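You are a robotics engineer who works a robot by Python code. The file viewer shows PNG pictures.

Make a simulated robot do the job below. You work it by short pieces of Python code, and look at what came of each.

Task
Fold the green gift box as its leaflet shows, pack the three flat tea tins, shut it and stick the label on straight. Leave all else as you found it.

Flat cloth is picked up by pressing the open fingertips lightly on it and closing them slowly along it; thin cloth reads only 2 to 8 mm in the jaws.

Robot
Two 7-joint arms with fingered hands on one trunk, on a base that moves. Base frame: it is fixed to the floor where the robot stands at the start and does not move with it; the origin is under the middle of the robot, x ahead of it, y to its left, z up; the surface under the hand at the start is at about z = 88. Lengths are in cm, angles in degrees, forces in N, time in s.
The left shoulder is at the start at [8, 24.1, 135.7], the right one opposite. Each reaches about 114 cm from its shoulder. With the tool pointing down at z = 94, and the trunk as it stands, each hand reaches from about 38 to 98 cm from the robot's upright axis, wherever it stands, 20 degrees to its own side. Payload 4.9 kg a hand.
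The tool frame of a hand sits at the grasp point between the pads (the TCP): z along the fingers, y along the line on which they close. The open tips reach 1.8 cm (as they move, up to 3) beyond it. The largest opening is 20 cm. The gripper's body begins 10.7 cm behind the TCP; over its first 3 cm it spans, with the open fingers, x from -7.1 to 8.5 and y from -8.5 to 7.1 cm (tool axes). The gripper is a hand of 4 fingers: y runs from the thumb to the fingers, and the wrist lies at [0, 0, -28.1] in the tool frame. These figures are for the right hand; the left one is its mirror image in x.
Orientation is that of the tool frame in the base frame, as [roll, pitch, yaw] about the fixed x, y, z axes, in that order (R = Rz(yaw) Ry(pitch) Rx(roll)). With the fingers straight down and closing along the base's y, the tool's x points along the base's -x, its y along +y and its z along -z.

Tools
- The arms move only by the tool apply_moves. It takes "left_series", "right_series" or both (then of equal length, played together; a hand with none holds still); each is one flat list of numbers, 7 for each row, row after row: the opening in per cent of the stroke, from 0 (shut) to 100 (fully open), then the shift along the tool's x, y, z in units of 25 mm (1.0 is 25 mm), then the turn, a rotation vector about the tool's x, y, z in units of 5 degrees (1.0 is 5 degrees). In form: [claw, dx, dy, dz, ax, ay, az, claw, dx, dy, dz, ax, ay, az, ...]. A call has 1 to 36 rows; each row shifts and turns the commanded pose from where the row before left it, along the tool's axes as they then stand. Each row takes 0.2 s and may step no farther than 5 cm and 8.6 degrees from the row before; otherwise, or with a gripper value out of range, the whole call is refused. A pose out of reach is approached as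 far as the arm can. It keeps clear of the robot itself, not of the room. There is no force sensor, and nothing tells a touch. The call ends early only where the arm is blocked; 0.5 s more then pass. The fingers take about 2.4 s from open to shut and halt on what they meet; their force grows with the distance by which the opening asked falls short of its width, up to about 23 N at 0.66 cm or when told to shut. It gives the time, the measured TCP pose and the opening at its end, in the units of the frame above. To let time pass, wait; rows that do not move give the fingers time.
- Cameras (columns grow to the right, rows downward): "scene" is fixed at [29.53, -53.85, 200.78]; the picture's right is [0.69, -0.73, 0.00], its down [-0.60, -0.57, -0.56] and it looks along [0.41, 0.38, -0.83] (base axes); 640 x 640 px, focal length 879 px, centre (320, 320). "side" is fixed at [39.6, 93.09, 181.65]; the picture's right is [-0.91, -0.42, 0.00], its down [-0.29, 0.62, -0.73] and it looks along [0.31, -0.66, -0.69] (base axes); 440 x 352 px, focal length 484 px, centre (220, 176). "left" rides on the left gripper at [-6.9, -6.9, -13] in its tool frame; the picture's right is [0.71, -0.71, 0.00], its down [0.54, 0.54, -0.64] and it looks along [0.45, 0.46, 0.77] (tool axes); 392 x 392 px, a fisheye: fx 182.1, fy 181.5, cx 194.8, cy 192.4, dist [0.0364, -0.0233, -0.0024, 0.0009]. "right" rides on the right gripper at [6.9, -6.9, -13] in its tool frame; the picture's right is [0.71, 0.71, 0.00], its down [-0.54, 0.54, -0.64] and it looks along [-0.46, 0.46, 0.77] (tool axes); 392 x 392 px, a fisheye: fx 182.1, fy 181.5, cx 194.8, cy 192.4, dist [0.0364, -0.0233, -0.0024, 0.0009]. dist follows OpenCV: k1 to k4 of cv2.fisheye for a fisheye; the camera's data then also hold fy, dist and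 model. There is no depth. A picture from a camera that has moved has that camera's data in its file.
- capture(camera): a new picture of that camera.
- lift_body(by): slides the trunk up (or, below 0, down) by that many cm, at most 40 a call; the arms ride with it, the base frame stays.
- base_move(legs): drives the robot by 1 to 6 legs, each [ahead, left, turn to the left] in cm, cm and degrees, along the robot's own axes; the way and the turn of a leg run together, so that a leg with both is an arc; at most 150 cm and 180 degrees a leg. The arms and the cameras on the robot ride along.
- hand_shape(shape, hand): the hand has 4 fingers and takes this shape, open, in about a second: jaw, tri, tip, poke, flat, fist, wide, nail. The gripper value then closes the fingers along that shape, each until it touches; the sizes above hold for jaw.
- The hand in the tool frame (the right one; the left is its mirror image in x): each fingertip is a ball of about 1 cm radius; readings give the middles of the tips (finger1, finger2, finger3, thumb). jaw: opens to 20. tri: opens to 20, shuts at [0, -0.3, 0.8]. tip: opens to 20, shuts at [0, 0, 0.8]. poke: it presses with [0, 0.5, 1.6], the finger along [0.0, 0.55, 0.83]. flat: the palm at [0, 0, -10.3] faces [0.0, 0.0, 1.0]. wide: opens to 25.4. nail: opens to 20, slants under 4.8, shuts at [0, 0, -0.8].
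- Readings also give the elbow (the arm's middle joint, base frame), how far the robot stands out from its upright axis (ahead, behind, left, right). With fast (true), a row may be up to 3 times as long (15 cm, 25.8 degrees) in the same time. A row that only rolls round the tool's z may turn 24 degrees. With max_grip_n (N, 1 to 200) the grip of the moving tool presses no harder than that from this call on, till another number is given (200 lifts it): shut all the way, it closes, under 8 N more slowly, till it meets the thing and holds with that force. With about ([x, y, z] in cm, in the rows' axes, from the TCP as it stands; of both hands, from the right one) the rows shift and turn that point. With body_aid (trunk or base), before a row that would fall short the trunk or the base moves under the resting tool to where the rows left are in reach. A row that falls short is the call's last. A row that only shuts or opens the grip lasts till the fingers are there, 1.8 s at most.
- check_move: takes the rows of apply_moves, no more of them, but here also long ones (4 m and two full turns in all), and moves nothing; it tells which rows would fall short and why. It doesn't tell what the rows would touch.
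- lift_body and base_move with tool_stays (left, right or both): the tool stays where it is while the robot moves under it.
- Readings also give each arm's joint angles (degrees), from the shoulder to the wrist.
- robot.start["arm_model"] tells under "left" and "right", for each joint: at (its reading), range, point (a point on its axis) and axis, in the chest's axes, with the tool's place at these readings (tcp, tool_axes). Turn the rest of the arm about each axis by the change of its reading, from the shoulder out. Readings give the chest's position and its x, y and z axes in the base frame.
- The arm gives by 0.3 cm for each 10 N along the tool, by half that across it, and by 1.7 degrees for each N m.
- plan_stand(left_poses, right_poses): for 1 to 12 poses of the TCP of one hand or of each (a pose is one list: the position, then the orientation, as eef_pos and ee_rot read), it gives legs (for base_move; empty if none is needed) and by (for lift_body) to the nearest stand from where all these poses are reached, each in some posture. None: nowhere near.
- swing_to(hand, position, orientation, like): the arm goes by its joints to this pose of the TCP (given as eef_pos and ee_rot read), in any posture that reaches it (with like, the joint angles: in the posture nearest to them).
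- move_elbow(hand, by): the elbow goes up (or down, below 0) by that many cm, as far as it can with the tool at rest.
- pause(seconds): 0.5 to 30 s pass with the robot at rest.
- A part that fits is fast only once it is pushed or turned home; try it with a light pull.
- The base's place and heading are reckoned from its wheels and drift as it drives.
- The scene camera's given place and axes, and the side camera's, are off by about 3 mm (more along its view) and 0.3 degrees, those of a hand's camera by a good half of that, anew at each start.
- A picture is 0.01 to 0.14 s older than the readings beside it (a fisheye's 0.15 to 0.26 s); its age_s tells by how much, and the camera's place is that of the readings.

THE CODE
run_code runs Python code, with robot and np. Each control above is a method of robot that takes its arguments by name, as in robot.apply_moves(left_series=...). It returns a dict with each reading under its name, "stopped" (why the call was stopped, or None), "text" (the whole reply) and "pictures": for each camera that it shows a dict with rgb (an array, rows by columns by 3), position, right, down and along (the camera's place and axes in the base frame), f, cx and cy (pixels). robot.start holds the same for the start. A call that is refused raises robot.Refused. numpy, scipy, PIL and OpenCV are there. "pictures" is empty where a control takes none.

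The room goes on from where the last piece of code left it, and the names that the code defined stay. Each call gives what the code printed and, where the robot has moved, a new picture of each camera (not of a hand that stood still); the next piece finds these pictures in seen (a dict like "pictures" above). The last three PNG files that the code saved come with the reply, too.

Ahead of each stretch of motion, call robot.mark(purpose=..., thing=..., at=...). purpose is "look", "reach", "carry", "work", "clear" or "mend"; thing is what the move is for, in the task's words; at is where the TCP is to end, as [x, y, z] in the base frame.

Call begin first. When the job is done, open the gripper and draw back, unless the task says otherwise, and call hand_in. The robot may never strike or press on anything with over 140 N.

Request:
begin()

```text
The code runs in /workdir/runs/start0.
time_s: 0.0
left_eef_pos: [73.47, 23.78, 105.39]
left_ee_rot: [-179.9, 0.0, -179.9]
left_finger_gap: 19.98
left_shape: jaw
left_fingertips: [[-10.98, -0.08, 0.76], [-0.02, 10.99, 0.79], [11.03, -0.06, 0.82], [-0.05, -11.02, 0.77]]
left_joint angles: [38.7, 63.6, -63.2, 93.9, 62.3, -115.5, 132.4]
left_elbow: [42.14, 46.68, 117.37]
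right_eef_pos: [57.69, -35.74, 103.51]
right_ee_rot: [-179.9, 0.0, -180.0]
right_finger_gap: 19.98
right_shape: jaw
right_fingertips: [[10.96, -0.04, 0.78], [0.04, 10.93, 0.75], [-10.95, 0.04, 0.79], [0.0, -11.01, 0.79]]
right_joint angles: [69.7, 77.3, -86.6, 119.5, 80.3, -99.0, -41.3]
right_elbow: [26.88, -63.5, 126.23]
trunk travel left (down, up): [-37.5, 46.5]
robot x, y, heading: [0.25, -0.18, -0.2]
stands out: [85.4, 30.0, 56.0, 72.5]
chest position: [0.57, -0.07, 135.75]
chest axes: [[1.0, 0.0, -0.0046], [0.0, 1.0, 0.0008], [0.0046, -0.0008, 1.0]]
at 0 s; pictures: scene, right, left, side
```

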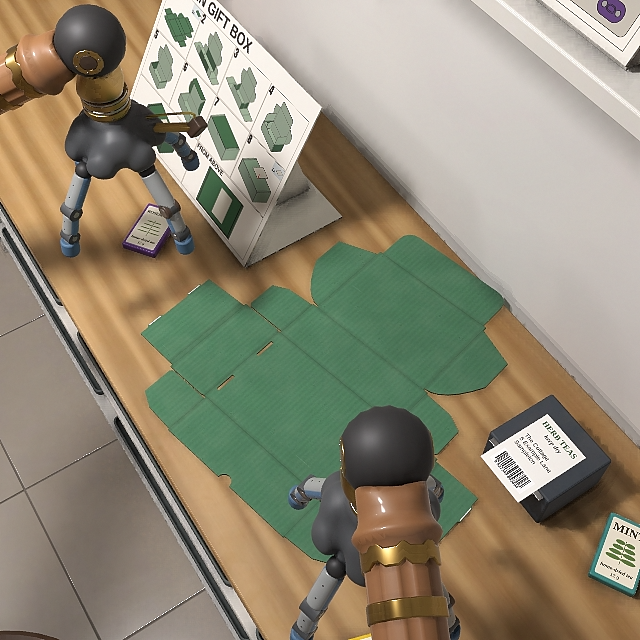

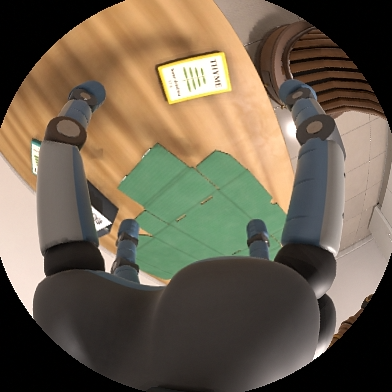

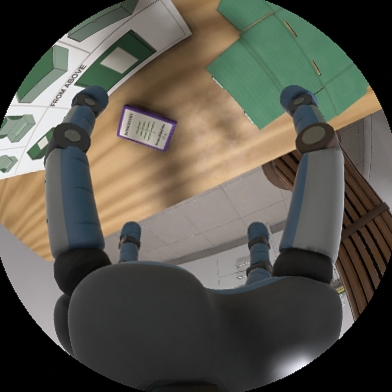

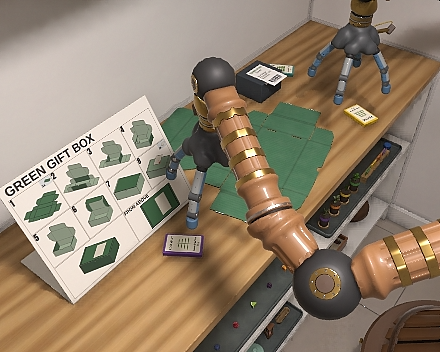

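```python
from PIL import Image
import cv2, os
print(os.getcwd())
S=robot.start
print(S.keys())
for k,v in S['pictures'].items():
    print(k,{a:(b if a!='rgb' else b.shape) for a,b in v.items()})
    Image.fromarray(v['rgb']).save(f'start_{k}.png')
def crop(img,box,s,name):
    im=Image.fromarray(img).crop(box); im=im.resize((int(im.width*s),int(im.height*s)),Image.LANCZOS); im.save(name)
crop(S['pictures']['side']['rgb'],(0,90,200,310),5,'a.png')
crop(S['pictures']['scene']['rgb'],(130,0,340,270),4,'b.png')
print(S['arm_model'])
```

```text
/workdir/runs/start0
dict_keys(['stopped', 'text', 'time_s', 'left_eef_pos', 'left_ee_rot', 'left_finger_gap', 'left_shape', 'left_fingertips', 'left_joint angles', 'left_elbow', 'right_eef_pos', 'right_ee_rot', 'right_finger_gap', 'right_shape', 'right_fingertips', 'right_joint angles', 'right_elbow', 'trunk travel left (down, up)', 'robot x, y, heading', 'stands out', 'chest position', 'chest axes', 'pictures', 'arm_model'])
scene {'position': array([ 29.53, -53.85, 200.78]), 'right': array([ 0.6855, -0.7281,  0.    ]), 'down': array([-0.6025, -0.5673, -0.5614]), 'along': array([ 0.4088,  0.3849, -0.8275]), 'f': 879.2, 'cx': 320.0, 'cy': 320.0, 'age_s': 0.019, 'rgb': (640, 640, 3)}
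right {'position': array([ 50.75, -42.55, 116.46]), 'right': array([-0.7076,  0.7066,  0.0019]), 'down': array([0.5426, 0.5416, 0.642 ]), 'along': array([ 0.4526,  0.4553, -0.7667]), 'f': 182.1, 'cx': 194.8, 'cy': 192.4, 'fy': 181.5, 'dist': array([ 0.0364, -0.0233, -0.0024,  0.0009]), 'model': 'fisheye', 'age_s': 0.197, 'rgb': (392, 392, 3)}
left {'position': array([ 80.28,  16.83, 118.22]), 'right': array([-0.7063, -0.7079,  0.0015]), 'down': array([-0.5401,  0.5402,  0.6452]), 'along': array([-0.4576,  0.4549, -0.764 ]), 'f': 182.1, 'cx': 194.8, 'cy': 192.4, 'fy': 181.5, 'dist': array([ 0.0364, -0.0233, -0.0024,  0.0009]), 'model': 'fisheye', 'age_s': 0.187, 'rgb': (392, 392, 3)}
side {'position': array([ 39.6 ,  93.09, 181.65]), 'right': array([-0.9053, -0.4247,  0.    ]), 'down': array([-0.2918,  0.6221, -0.7265]), 'along': array([ 0.3086, -0.6578, -0.6871]), 'f': 483.6, 'cx': 220.0, 'cy': 176.0, 'age_s': 0.023, 'rgb': (352, 440, 3)}
{'left': {'at': [38.69, 63.58, -63.2, 93.87, 62.33, -115.51, 132.35], 'range': [[-107.0, 107.0], [-66.0, 124.0], [-147.0, 147.0], [2.0, 147.0], [-164.0, 164.0], [-115.0, 115.0], [-172.0, 172.0]], 'point': [[7.32, 24.21, 11.06], [7.37, 24.2, 0.03], [16.78, 31.7, -5.9], [41.68, 46.85, -18.05], [53.54, 40.98, -14.0], [72.17, 23.92, -1.75], [72.22, 23.92, -8.75]], 'axis': [[-0.0046, 0.0008, 1.0], [0.625, -0.7806, 0.0035], [-0.7011, -0.5594, 0.4421], [-0.0245, -0.6008, -0.799], [-0.6636, 0.6075, -0.4364], [-0.6735, -0.7392, -0.0048], [-0.0079, 0.0008, 1.0]], 'slides': [False, False, False, False, False, False, False], 'tcp': [72.39, 23.9, -29.82], 'tool_axes': [[-1.0, -0.0002, -0.0079], [-0.0002, 1.0, -0.0008], [0.0079, -0.0008, -1.0]]}, 'right': {'at': [69.69, 77.29, -86.61, 119.51, 80.34, -98.99, -41.33], 'range': [[-107.0, 107.0], [-66.0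, 124.0], [-147.0, 147.0], [2.0, 147.0], [-164.0, 164.0], [-115.0, 115.0], [-172.0, 172.0]], 'point': [[7.32, -23.98, 11.1], [7.37, -23.99, 0.07], [11.93, -36.27, -2.85], [26.45, -63.53, -9.41], [38.2, -56.34, -7.94], [56.47, -35.52, -3.43], [56.53, -35.53, -10.43]], 'axis': [[0.0046, -0.0008, -1.0], [-0.9378, -0.3471, -0.0041], [0.3396, -0.915, -0.2177], [0.0163, -0.2257, 0.9741], [0.6511, 0.7417, 0.1609], [0.7508, -0.6605, 0.0067], [0.0081, -0.0008, -1.0]], 'slides': [False, False, False, False, False, False, False], 'tcp': [56.7, -35.55, -31.5], 'tool_axes': [[-1.0, 0.0002, -0.0081], [0.0002, 1.0, -0.0008], [0.0081, -0.0008, -1.0]]}}
at 0 s; pictures: start_side.png, a.png, b.png
```

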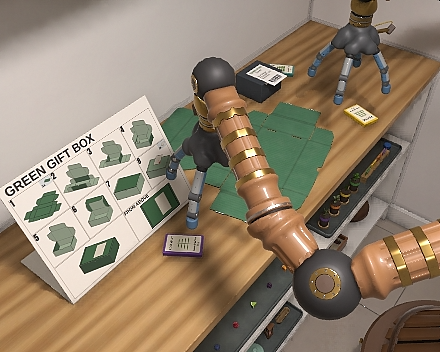

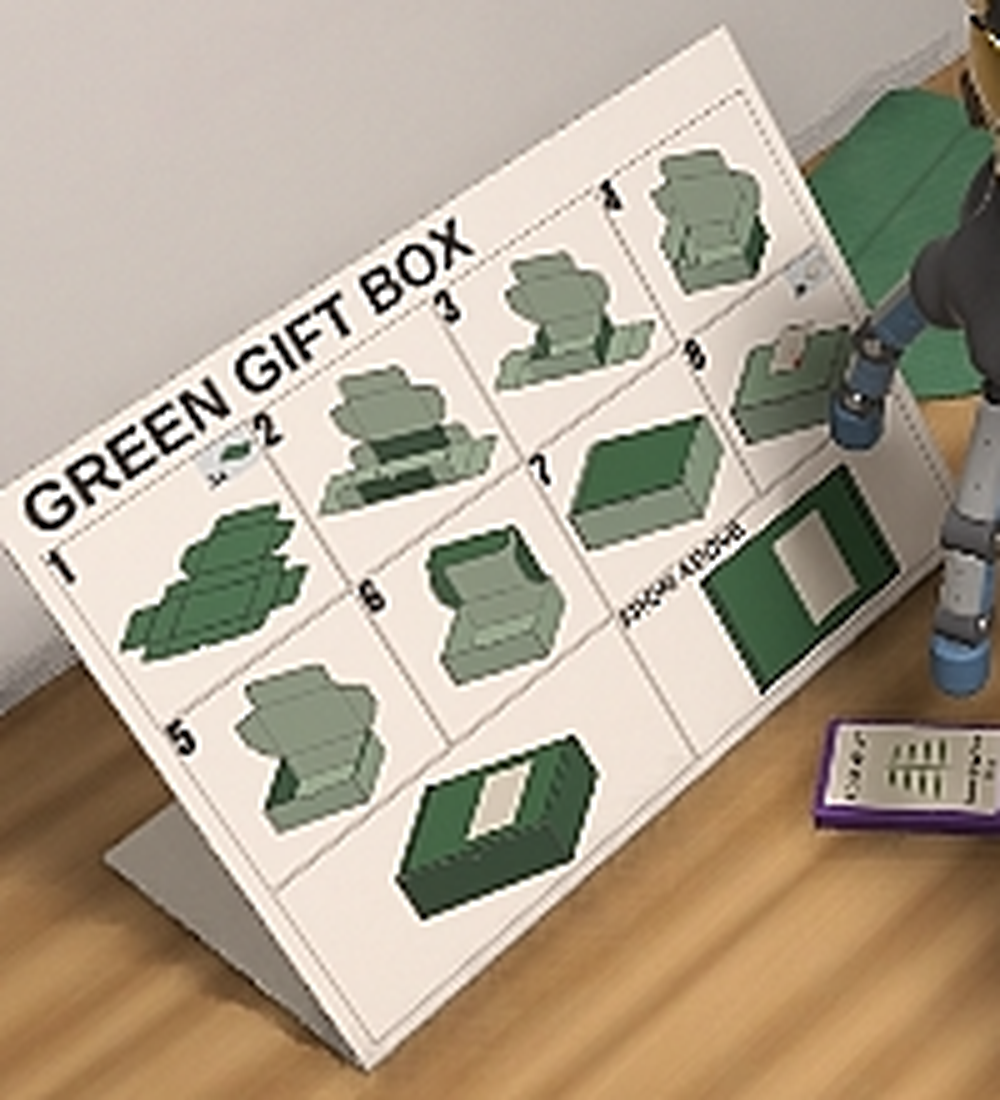

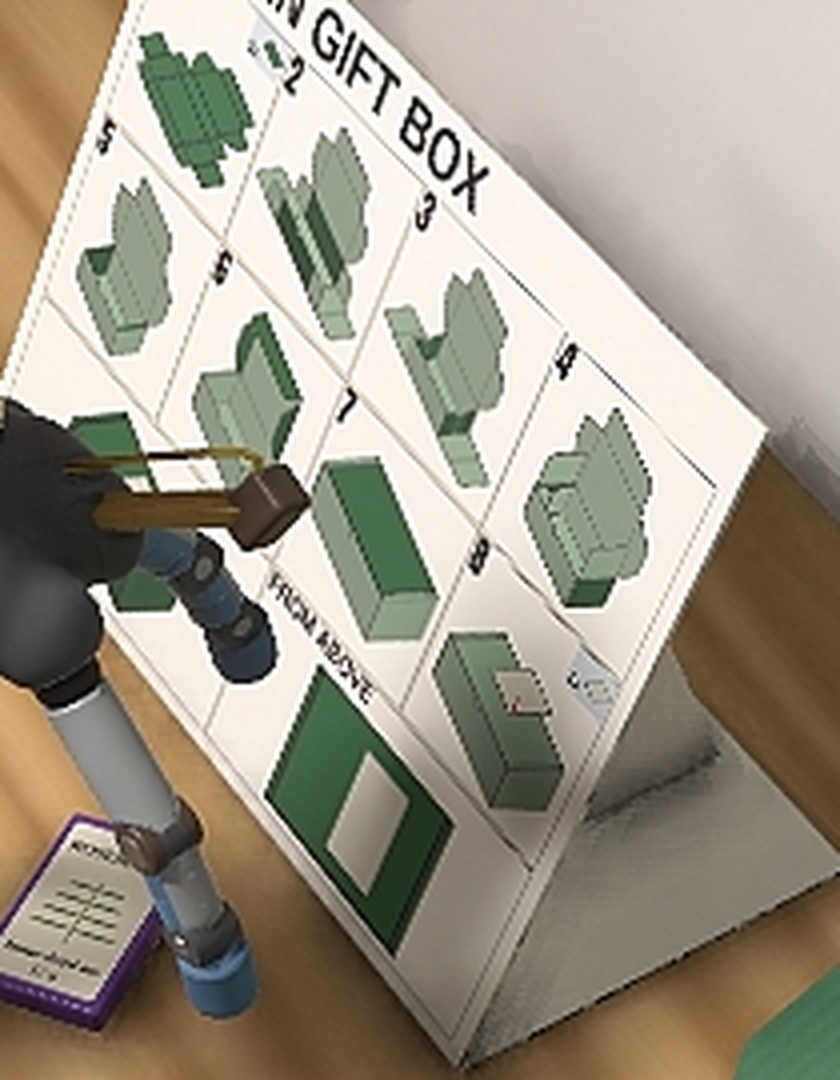

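```python
from scipy.spatial.transform import Rotation as Rot
def proj(cam,P):
    P=np.asarray(P,float); d=P-cam['position']
    x=d@cam['right']; y=d@cam['down']; z=d@cam['along']
    if cam.get('model')=='fisheye':
        r=np.hypot(x,y); th=np.arctan2(r,z); k=cam['dist']
        td=th*(1+k[0]*th**2+k[1]*th**4+k[2]*th**6+k[3]*th**8)
        s=td/np.maximum(r,1e-9)
        return np.stack([cam['cx']+cam['f']*x*s,cam['cy']+cam['fy']*y*s],-1)
    return np.stack([cam['cx']+cam['f']*x/z,cam['cy']+cam['f']*y/z],-1)
def ray(cam,uv):
    u,v=uv
    if cam.get('model')=='fisheye':
        a=(u-cam['cx'])/cam['f']; b=(v-cam['cy'])/cam['fy']; td=np.hypot(a,b); k=cam['dist']; th=td
        for _ in range(30): th=td/(1+k[0]*th**2+k[1]*th**4+k[2]*th**6+k[3]*th**8)
        s=np.sin(th)/max(td,1e-9); d=np.array([a*s,b*s,np.cos(th)])
    else:
        d=np.array([(u-cam['cx'])/cam['f'],(v-cam['cy'])/cam['f'],1])
    w=d[0]*cam['right']+d[1]*cam['down']+d[2]*cam['along']
    return w/np.linalg.norm(w)
def onz(cam,uv,z):
    d=ray(cam,uv); return cam['position']+d*(z-cam['position'][2])/d[2]
def tri(*obs):
    A=np.zeros((3,3)); b=np.zeros(3)
    for cam,uv in obs:
        d=ray(cam,uv); M=np.eye(3)-np.outer(d,d); A+=M; b+=M@cam['position']
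    p=np.linalg.solve(A,b)
    return p,[float(np.linalg.norm(np.cross(p-c['position'],ray(c,uv)))) for c,uv in obs]
def avg(camname,n=8):
    ims=[]
    for i in range(n):
        c=robot.capture(camera=camname)['pictures'][camname]; ims.append(c['rgb'].astype(float))
    c=dict(c); c['rgb']=np.clip(np.mean(ims,0),0,255).astype(np.uint8); return c
def plane_view(cam,o,ex,ey,w,h,s):
    # image: col along ex, row along ey
    u,v=np.meshgrid((np.arange(int(w*s))+.5)/s,(np.arange(int(h*s))+.5)/s)
    P=np.array(o)+u[...,None]*np.array(ex)+v[...,None]*np.array(ey)
    uv=proj(cam,P).astype(np.float32)
    return cv2.remap(cam['rgb'],uv[...,0]-0.0,uv[...,1]-0.0,cv2.INTER_CUBIC)
def top(cam,z,x0,x1,y0,y1,s,name=None,grid=5):
    im=plane_view(cam,[x1,y1,z],[0,-1,0],[-1,0,0],y1-y0,x1-x0,s).copy()
    if grid:
        for x in np.arange(np.ceil(x0/grid)*grid,x1,grid):
            r=int((x1-x)*s); cv2.line(im,(0,r),(8,r),(255,0,0),1); cv2.putText(im,f'{x:g}',(10,r+4),0,0.4,(255,0,0),1)
            for y in np.arange(np.ceil(y0/grid)*grid,y1,grid):
                cv2.circle(im,(int((y1-y)*s),r),1,(255,0,0),-1)
        for y in np.arange(np.ceil(y0/grid)*grid,y1,grid):
            c=int((y1-y)*s); cv2.line(im,(c,0),(c,8),(255,0,0),1); cv2.putText(im,f'{y:g}',(c-10,20),0,0.4,(255,0,0),1)
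    if name: Image.fromarray(im).save(name)
    return im
C0={k:avg(k) for k in ['scene','side','left','right']}
print(robot.capture(camera='scene')['text'])
top(C0['scene'],88,45,110,-60,30,13,'a.png')
top(C0['side'],88,45,110,-60,30,13,'b.png')
crop(C0['scene']['rgb'],(130,220,530,580),3,'c.png')
```

```text
taken
at 0 s; pictures: a.png, b.png, c.png
```

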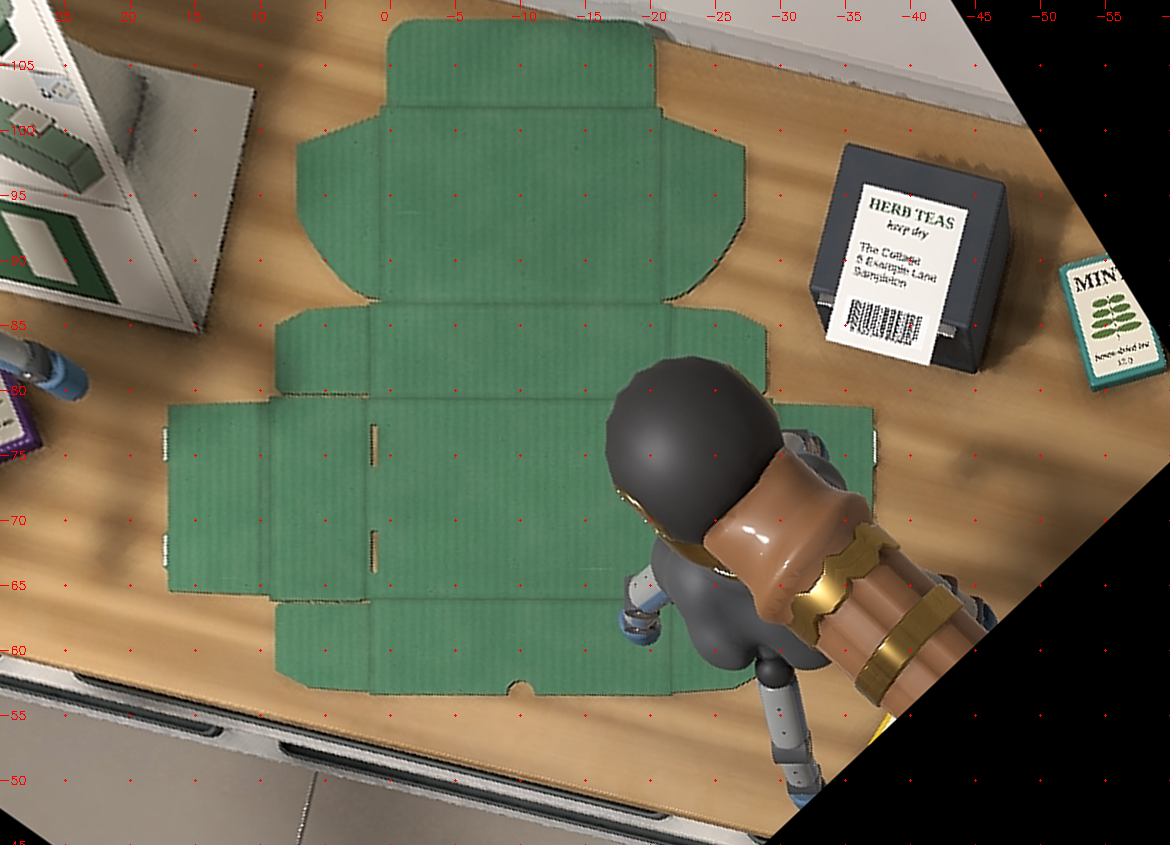

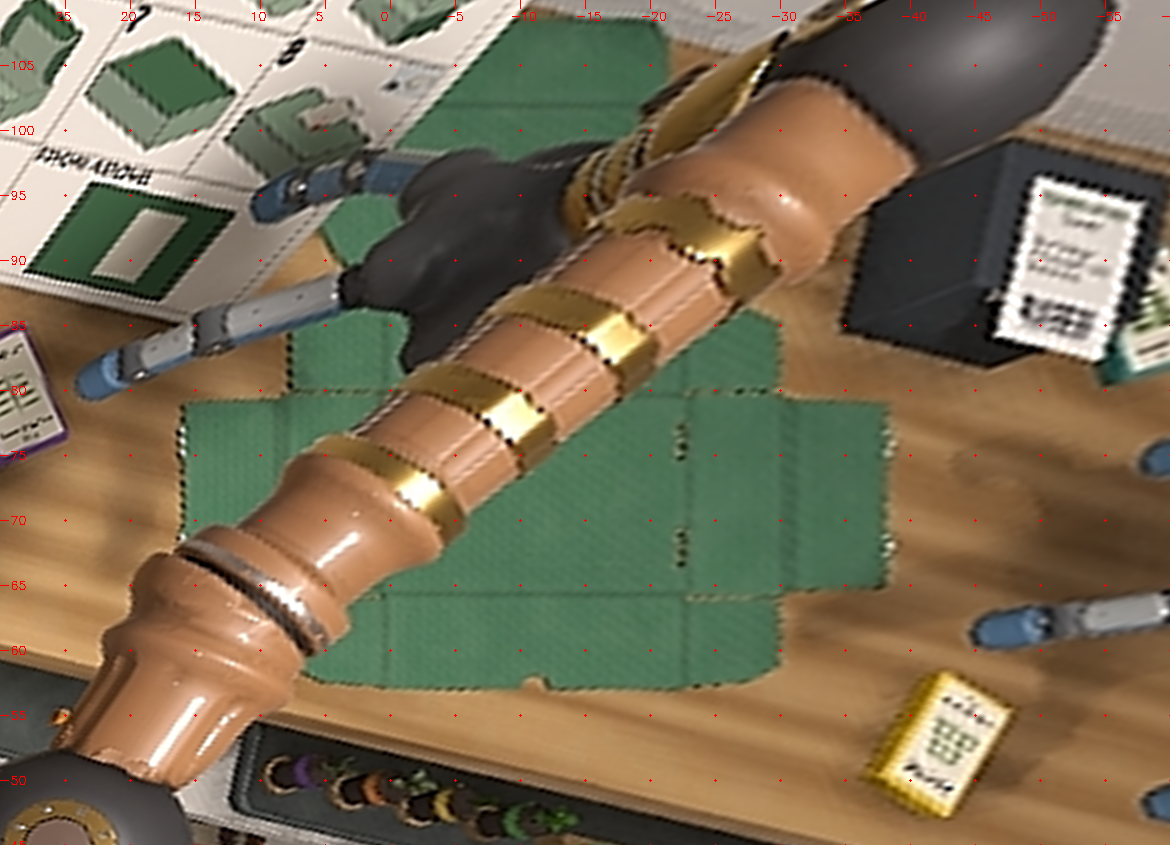

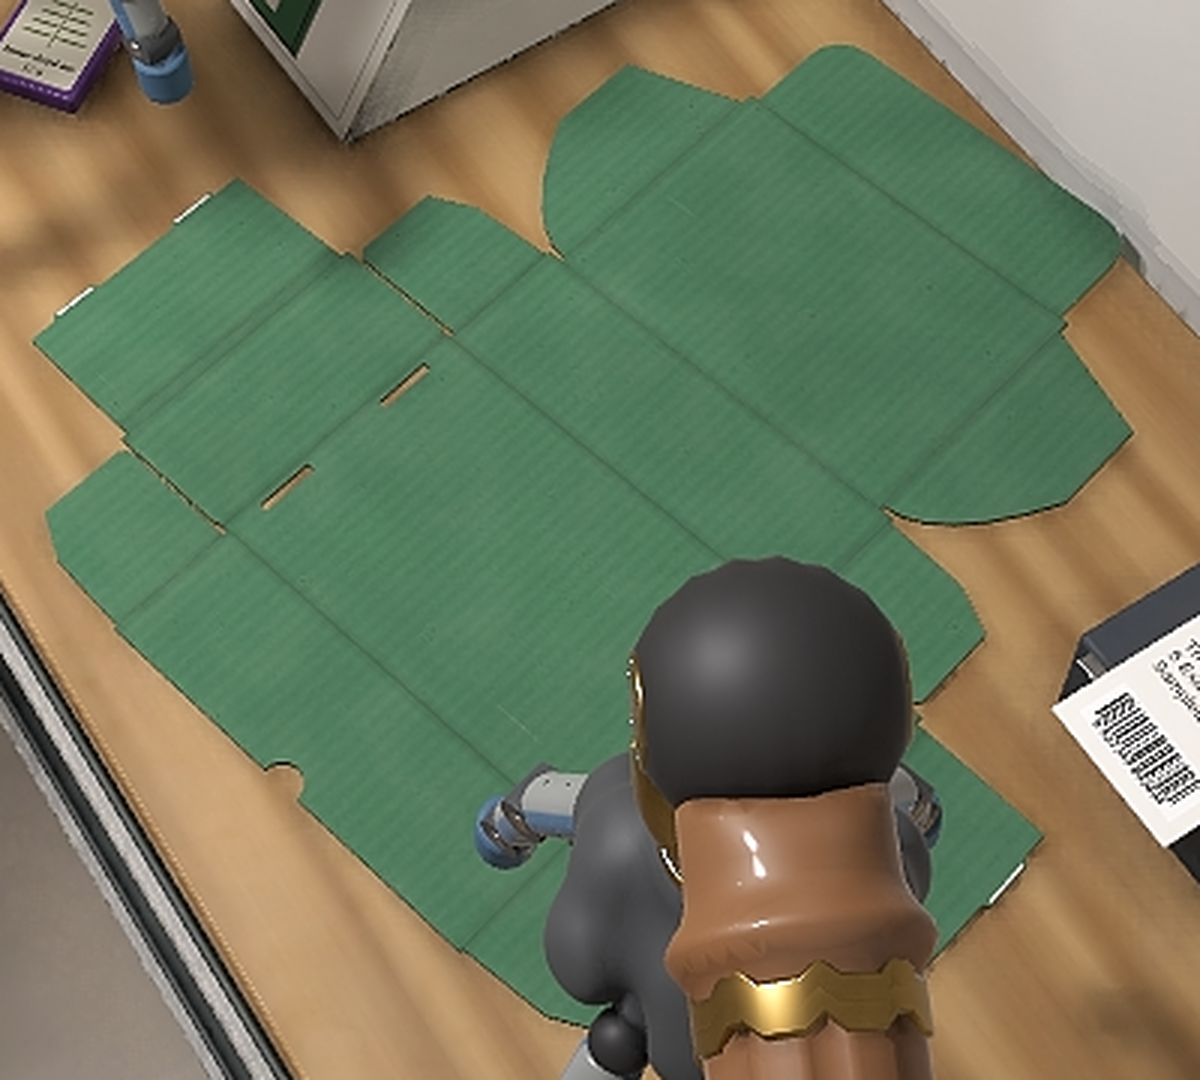

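```python
sc,sd=C0['scene'],C0['side']
# leaflet corners: top right, bottom right
TR,e1=tri((sc,(130+768/4-.5,430/4-.5)),(sd,(722/5-.5,90+27/5-.5)))
print(TR,e1)
BR=onz(sc,(130+460/4-.5,1070/4-.5),88); BL=onz(sd,(368/5-.5,90+1068/5-.5),88); print(BR,BL)
ex=(BR-BL); W=np.linalg.norm(ex); ex/=W
ey=BR-TR; ey-=ex*(ey@ex); H=np.linalg.norm(ey); ey/=H
o=BL-ey*H
print(W,H,ex,ey)
for n,c in (('a.png',sd),('b.png',sc),('c.png',C0['left'])):
    Image.fromarray(plane_view(c,o-ex-ey,ex,ey,W+2,H+2,32)).save(n)
```

```text
[ 98.66069815  10.92918541 114.83719957] [0.02791325990289045, 0.027913259902909673]
[84.41725162 14.58931965 88.        ] [93.66564285 54.12874594 88.        ]
40.6066370407352 30.600739987068927 [-0.22775566 -0.97371832  0.        ] [-0.46784192  0.10942964 -0.87701146]
at 0 s; pictures: a.png, b.png, c.png
```

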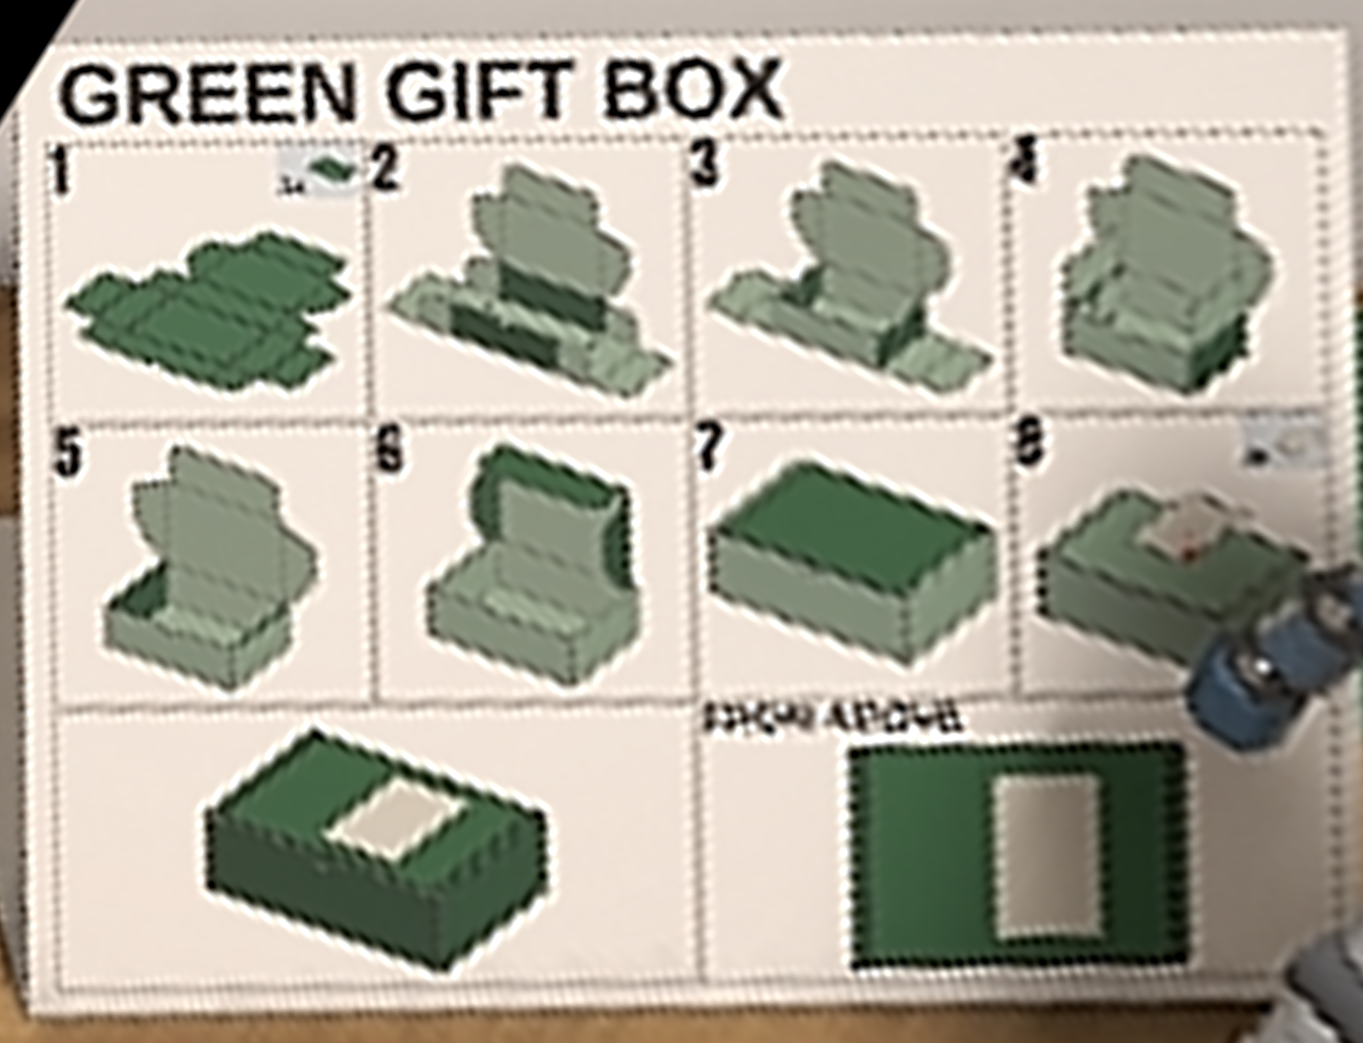

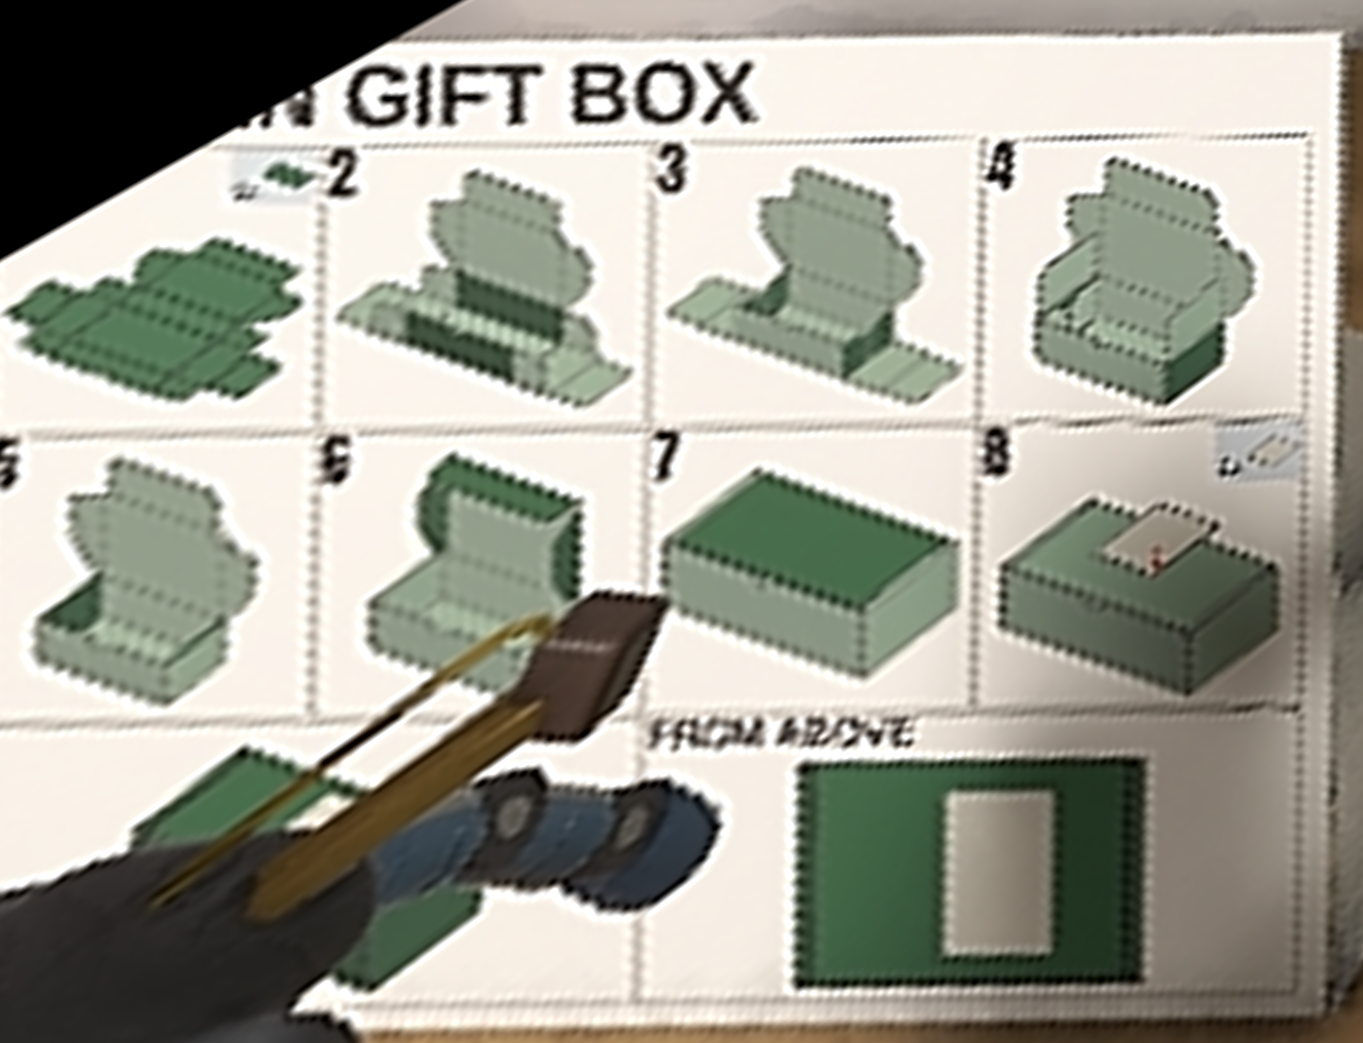

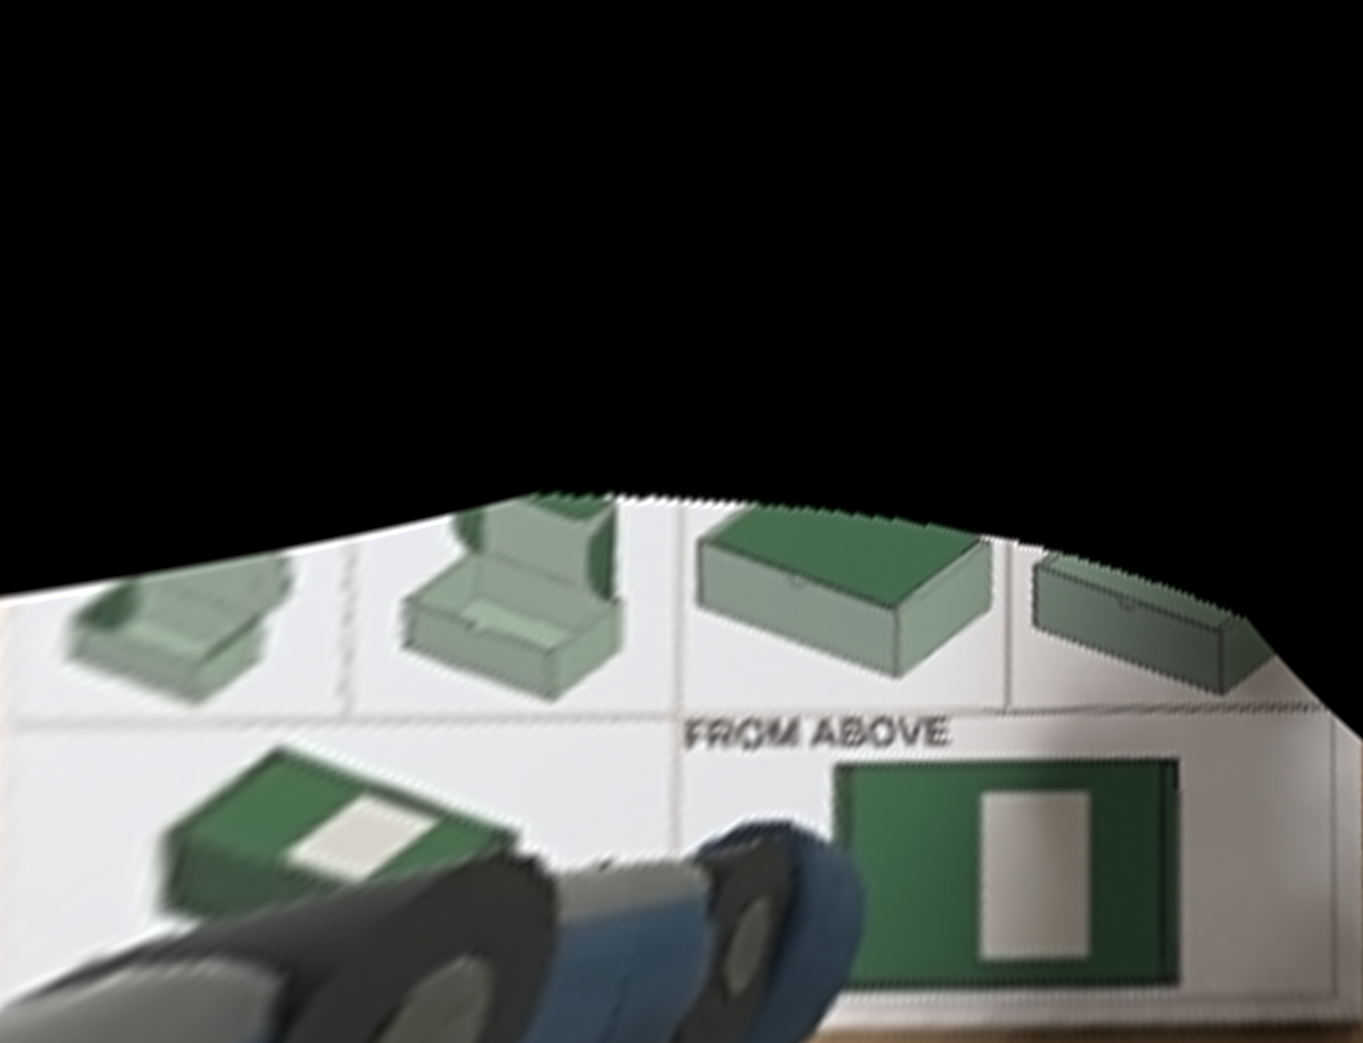

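```python
top(C0['left'],88,50,100,-20,35,20,'a.png')
top(C0['right'],88,42,92,-58,-3,20,'b.png')
top(C0['scene'],88,50,100,-20,35,20,'c.png')
```

```text
at 0 s; pictures: a.png, b.png, c.png
```

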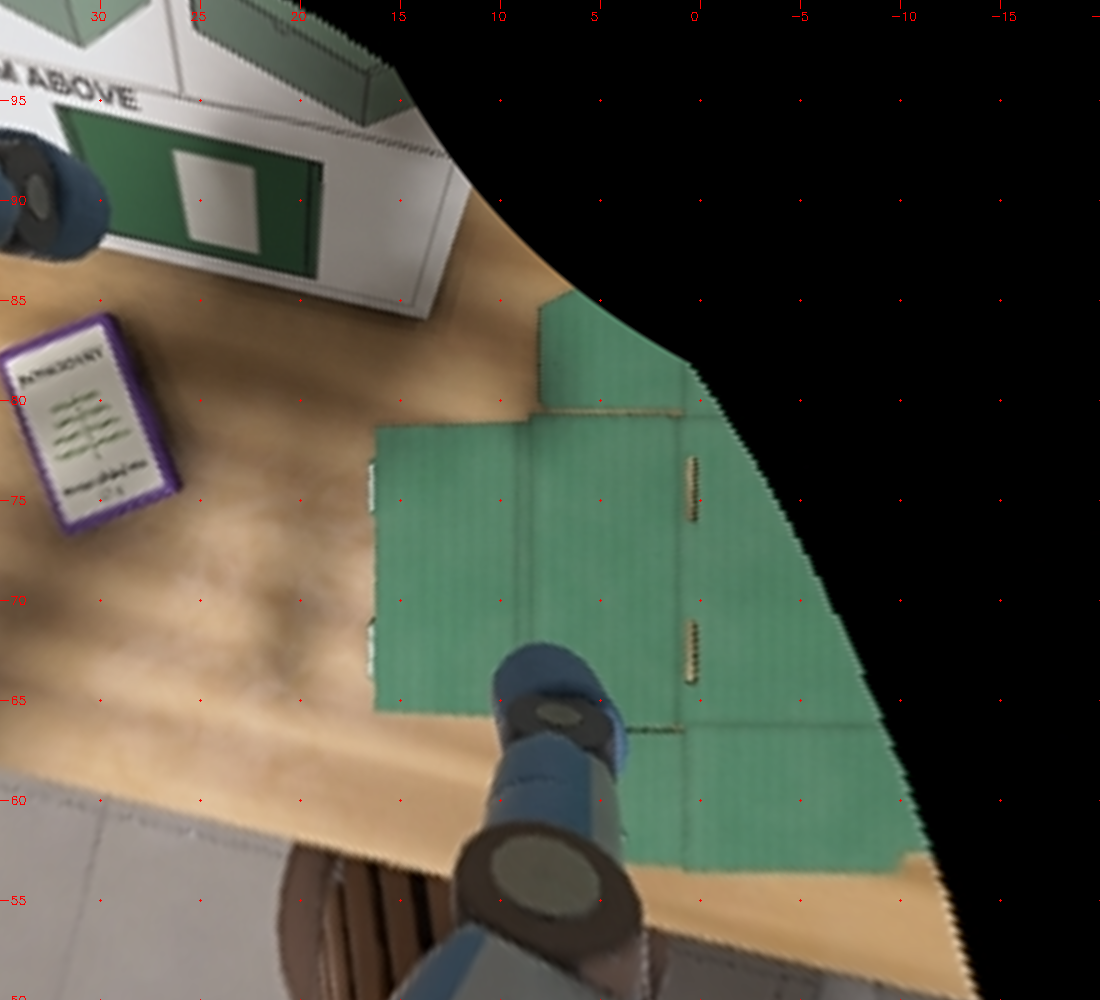

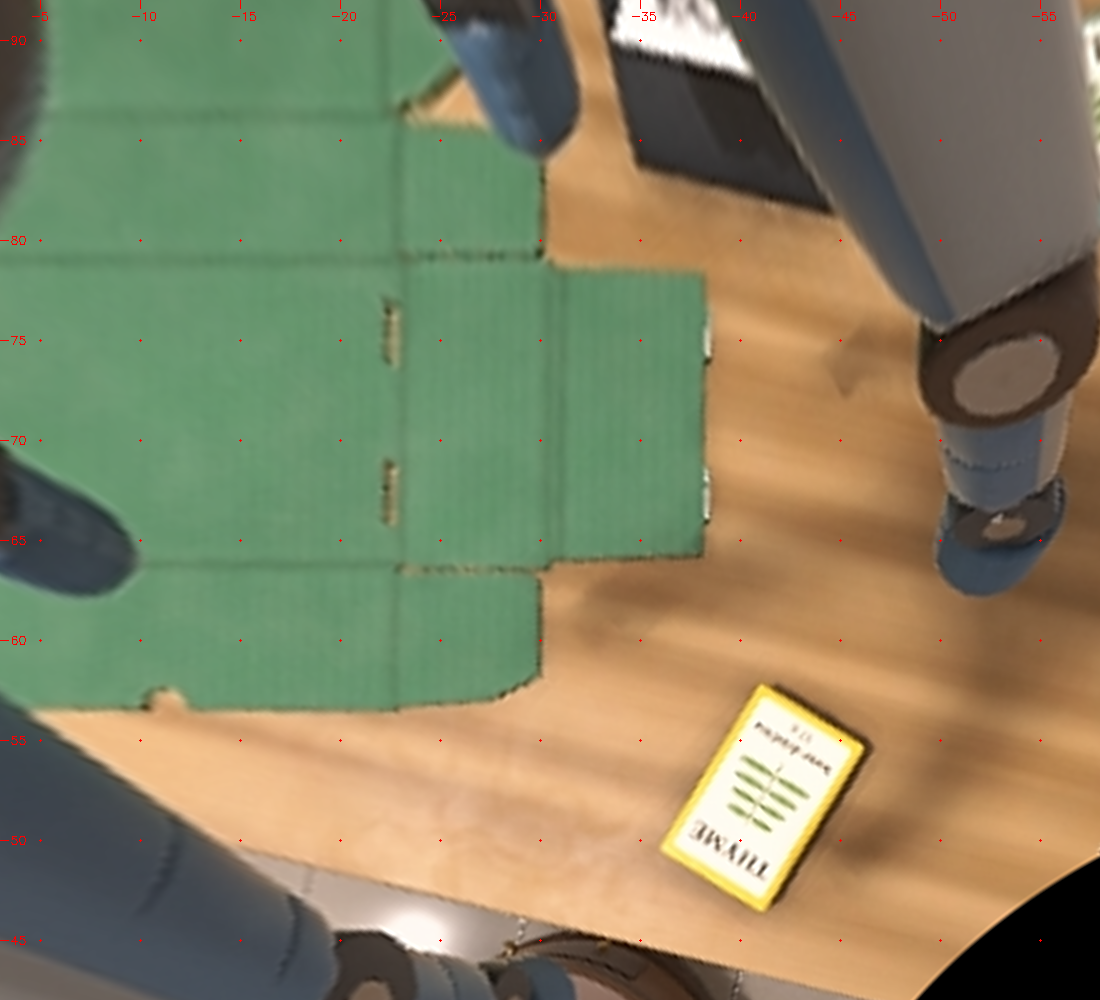

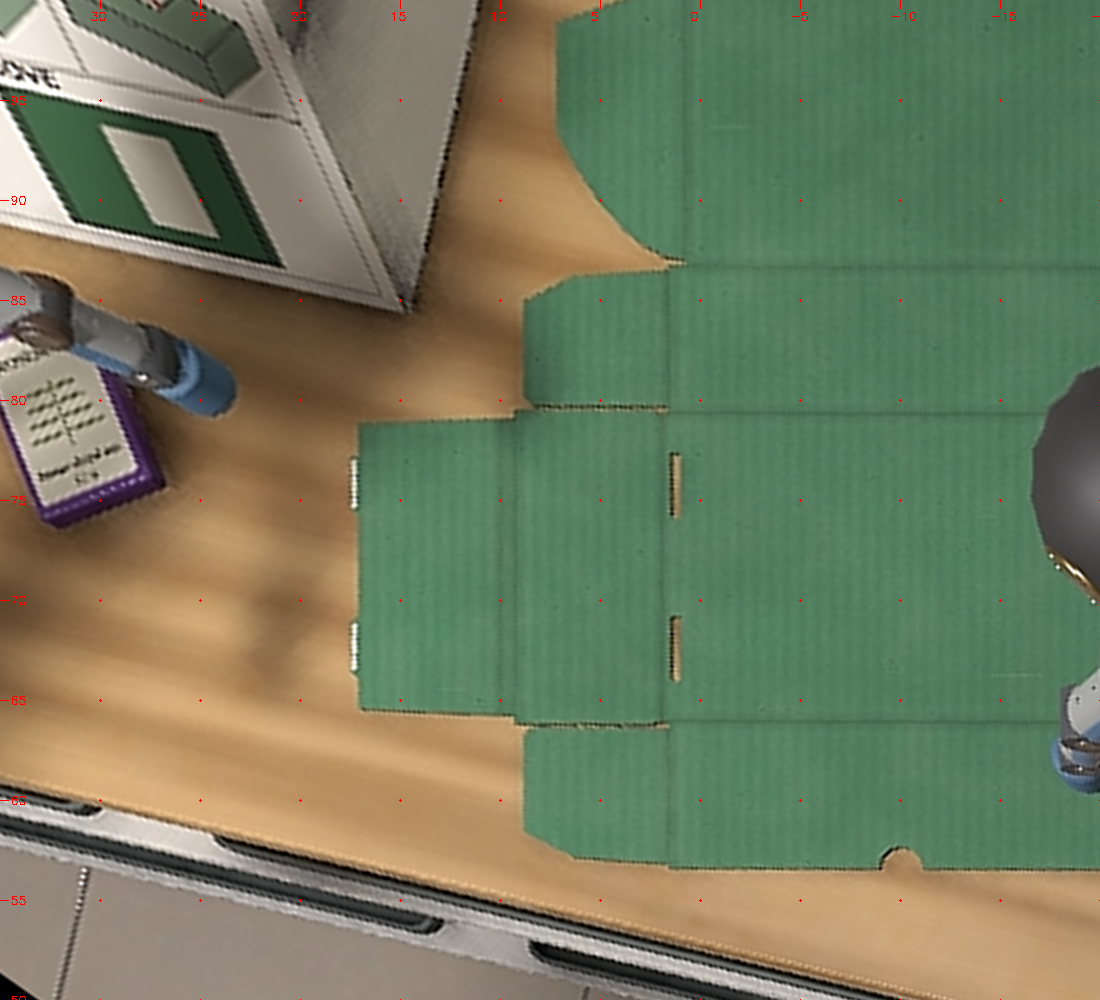

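```python
crop(sc['rgb'],(40,60,220,270),5,'a.png')
crop(sd['rgb'],(290,0,410,120),8,'b.png')
crop(C0['left']['rgb'],(30,60,370,300),3.5,'c.png')
```

```text
at 0 s; pictures: a.png, b.png, c.png
```

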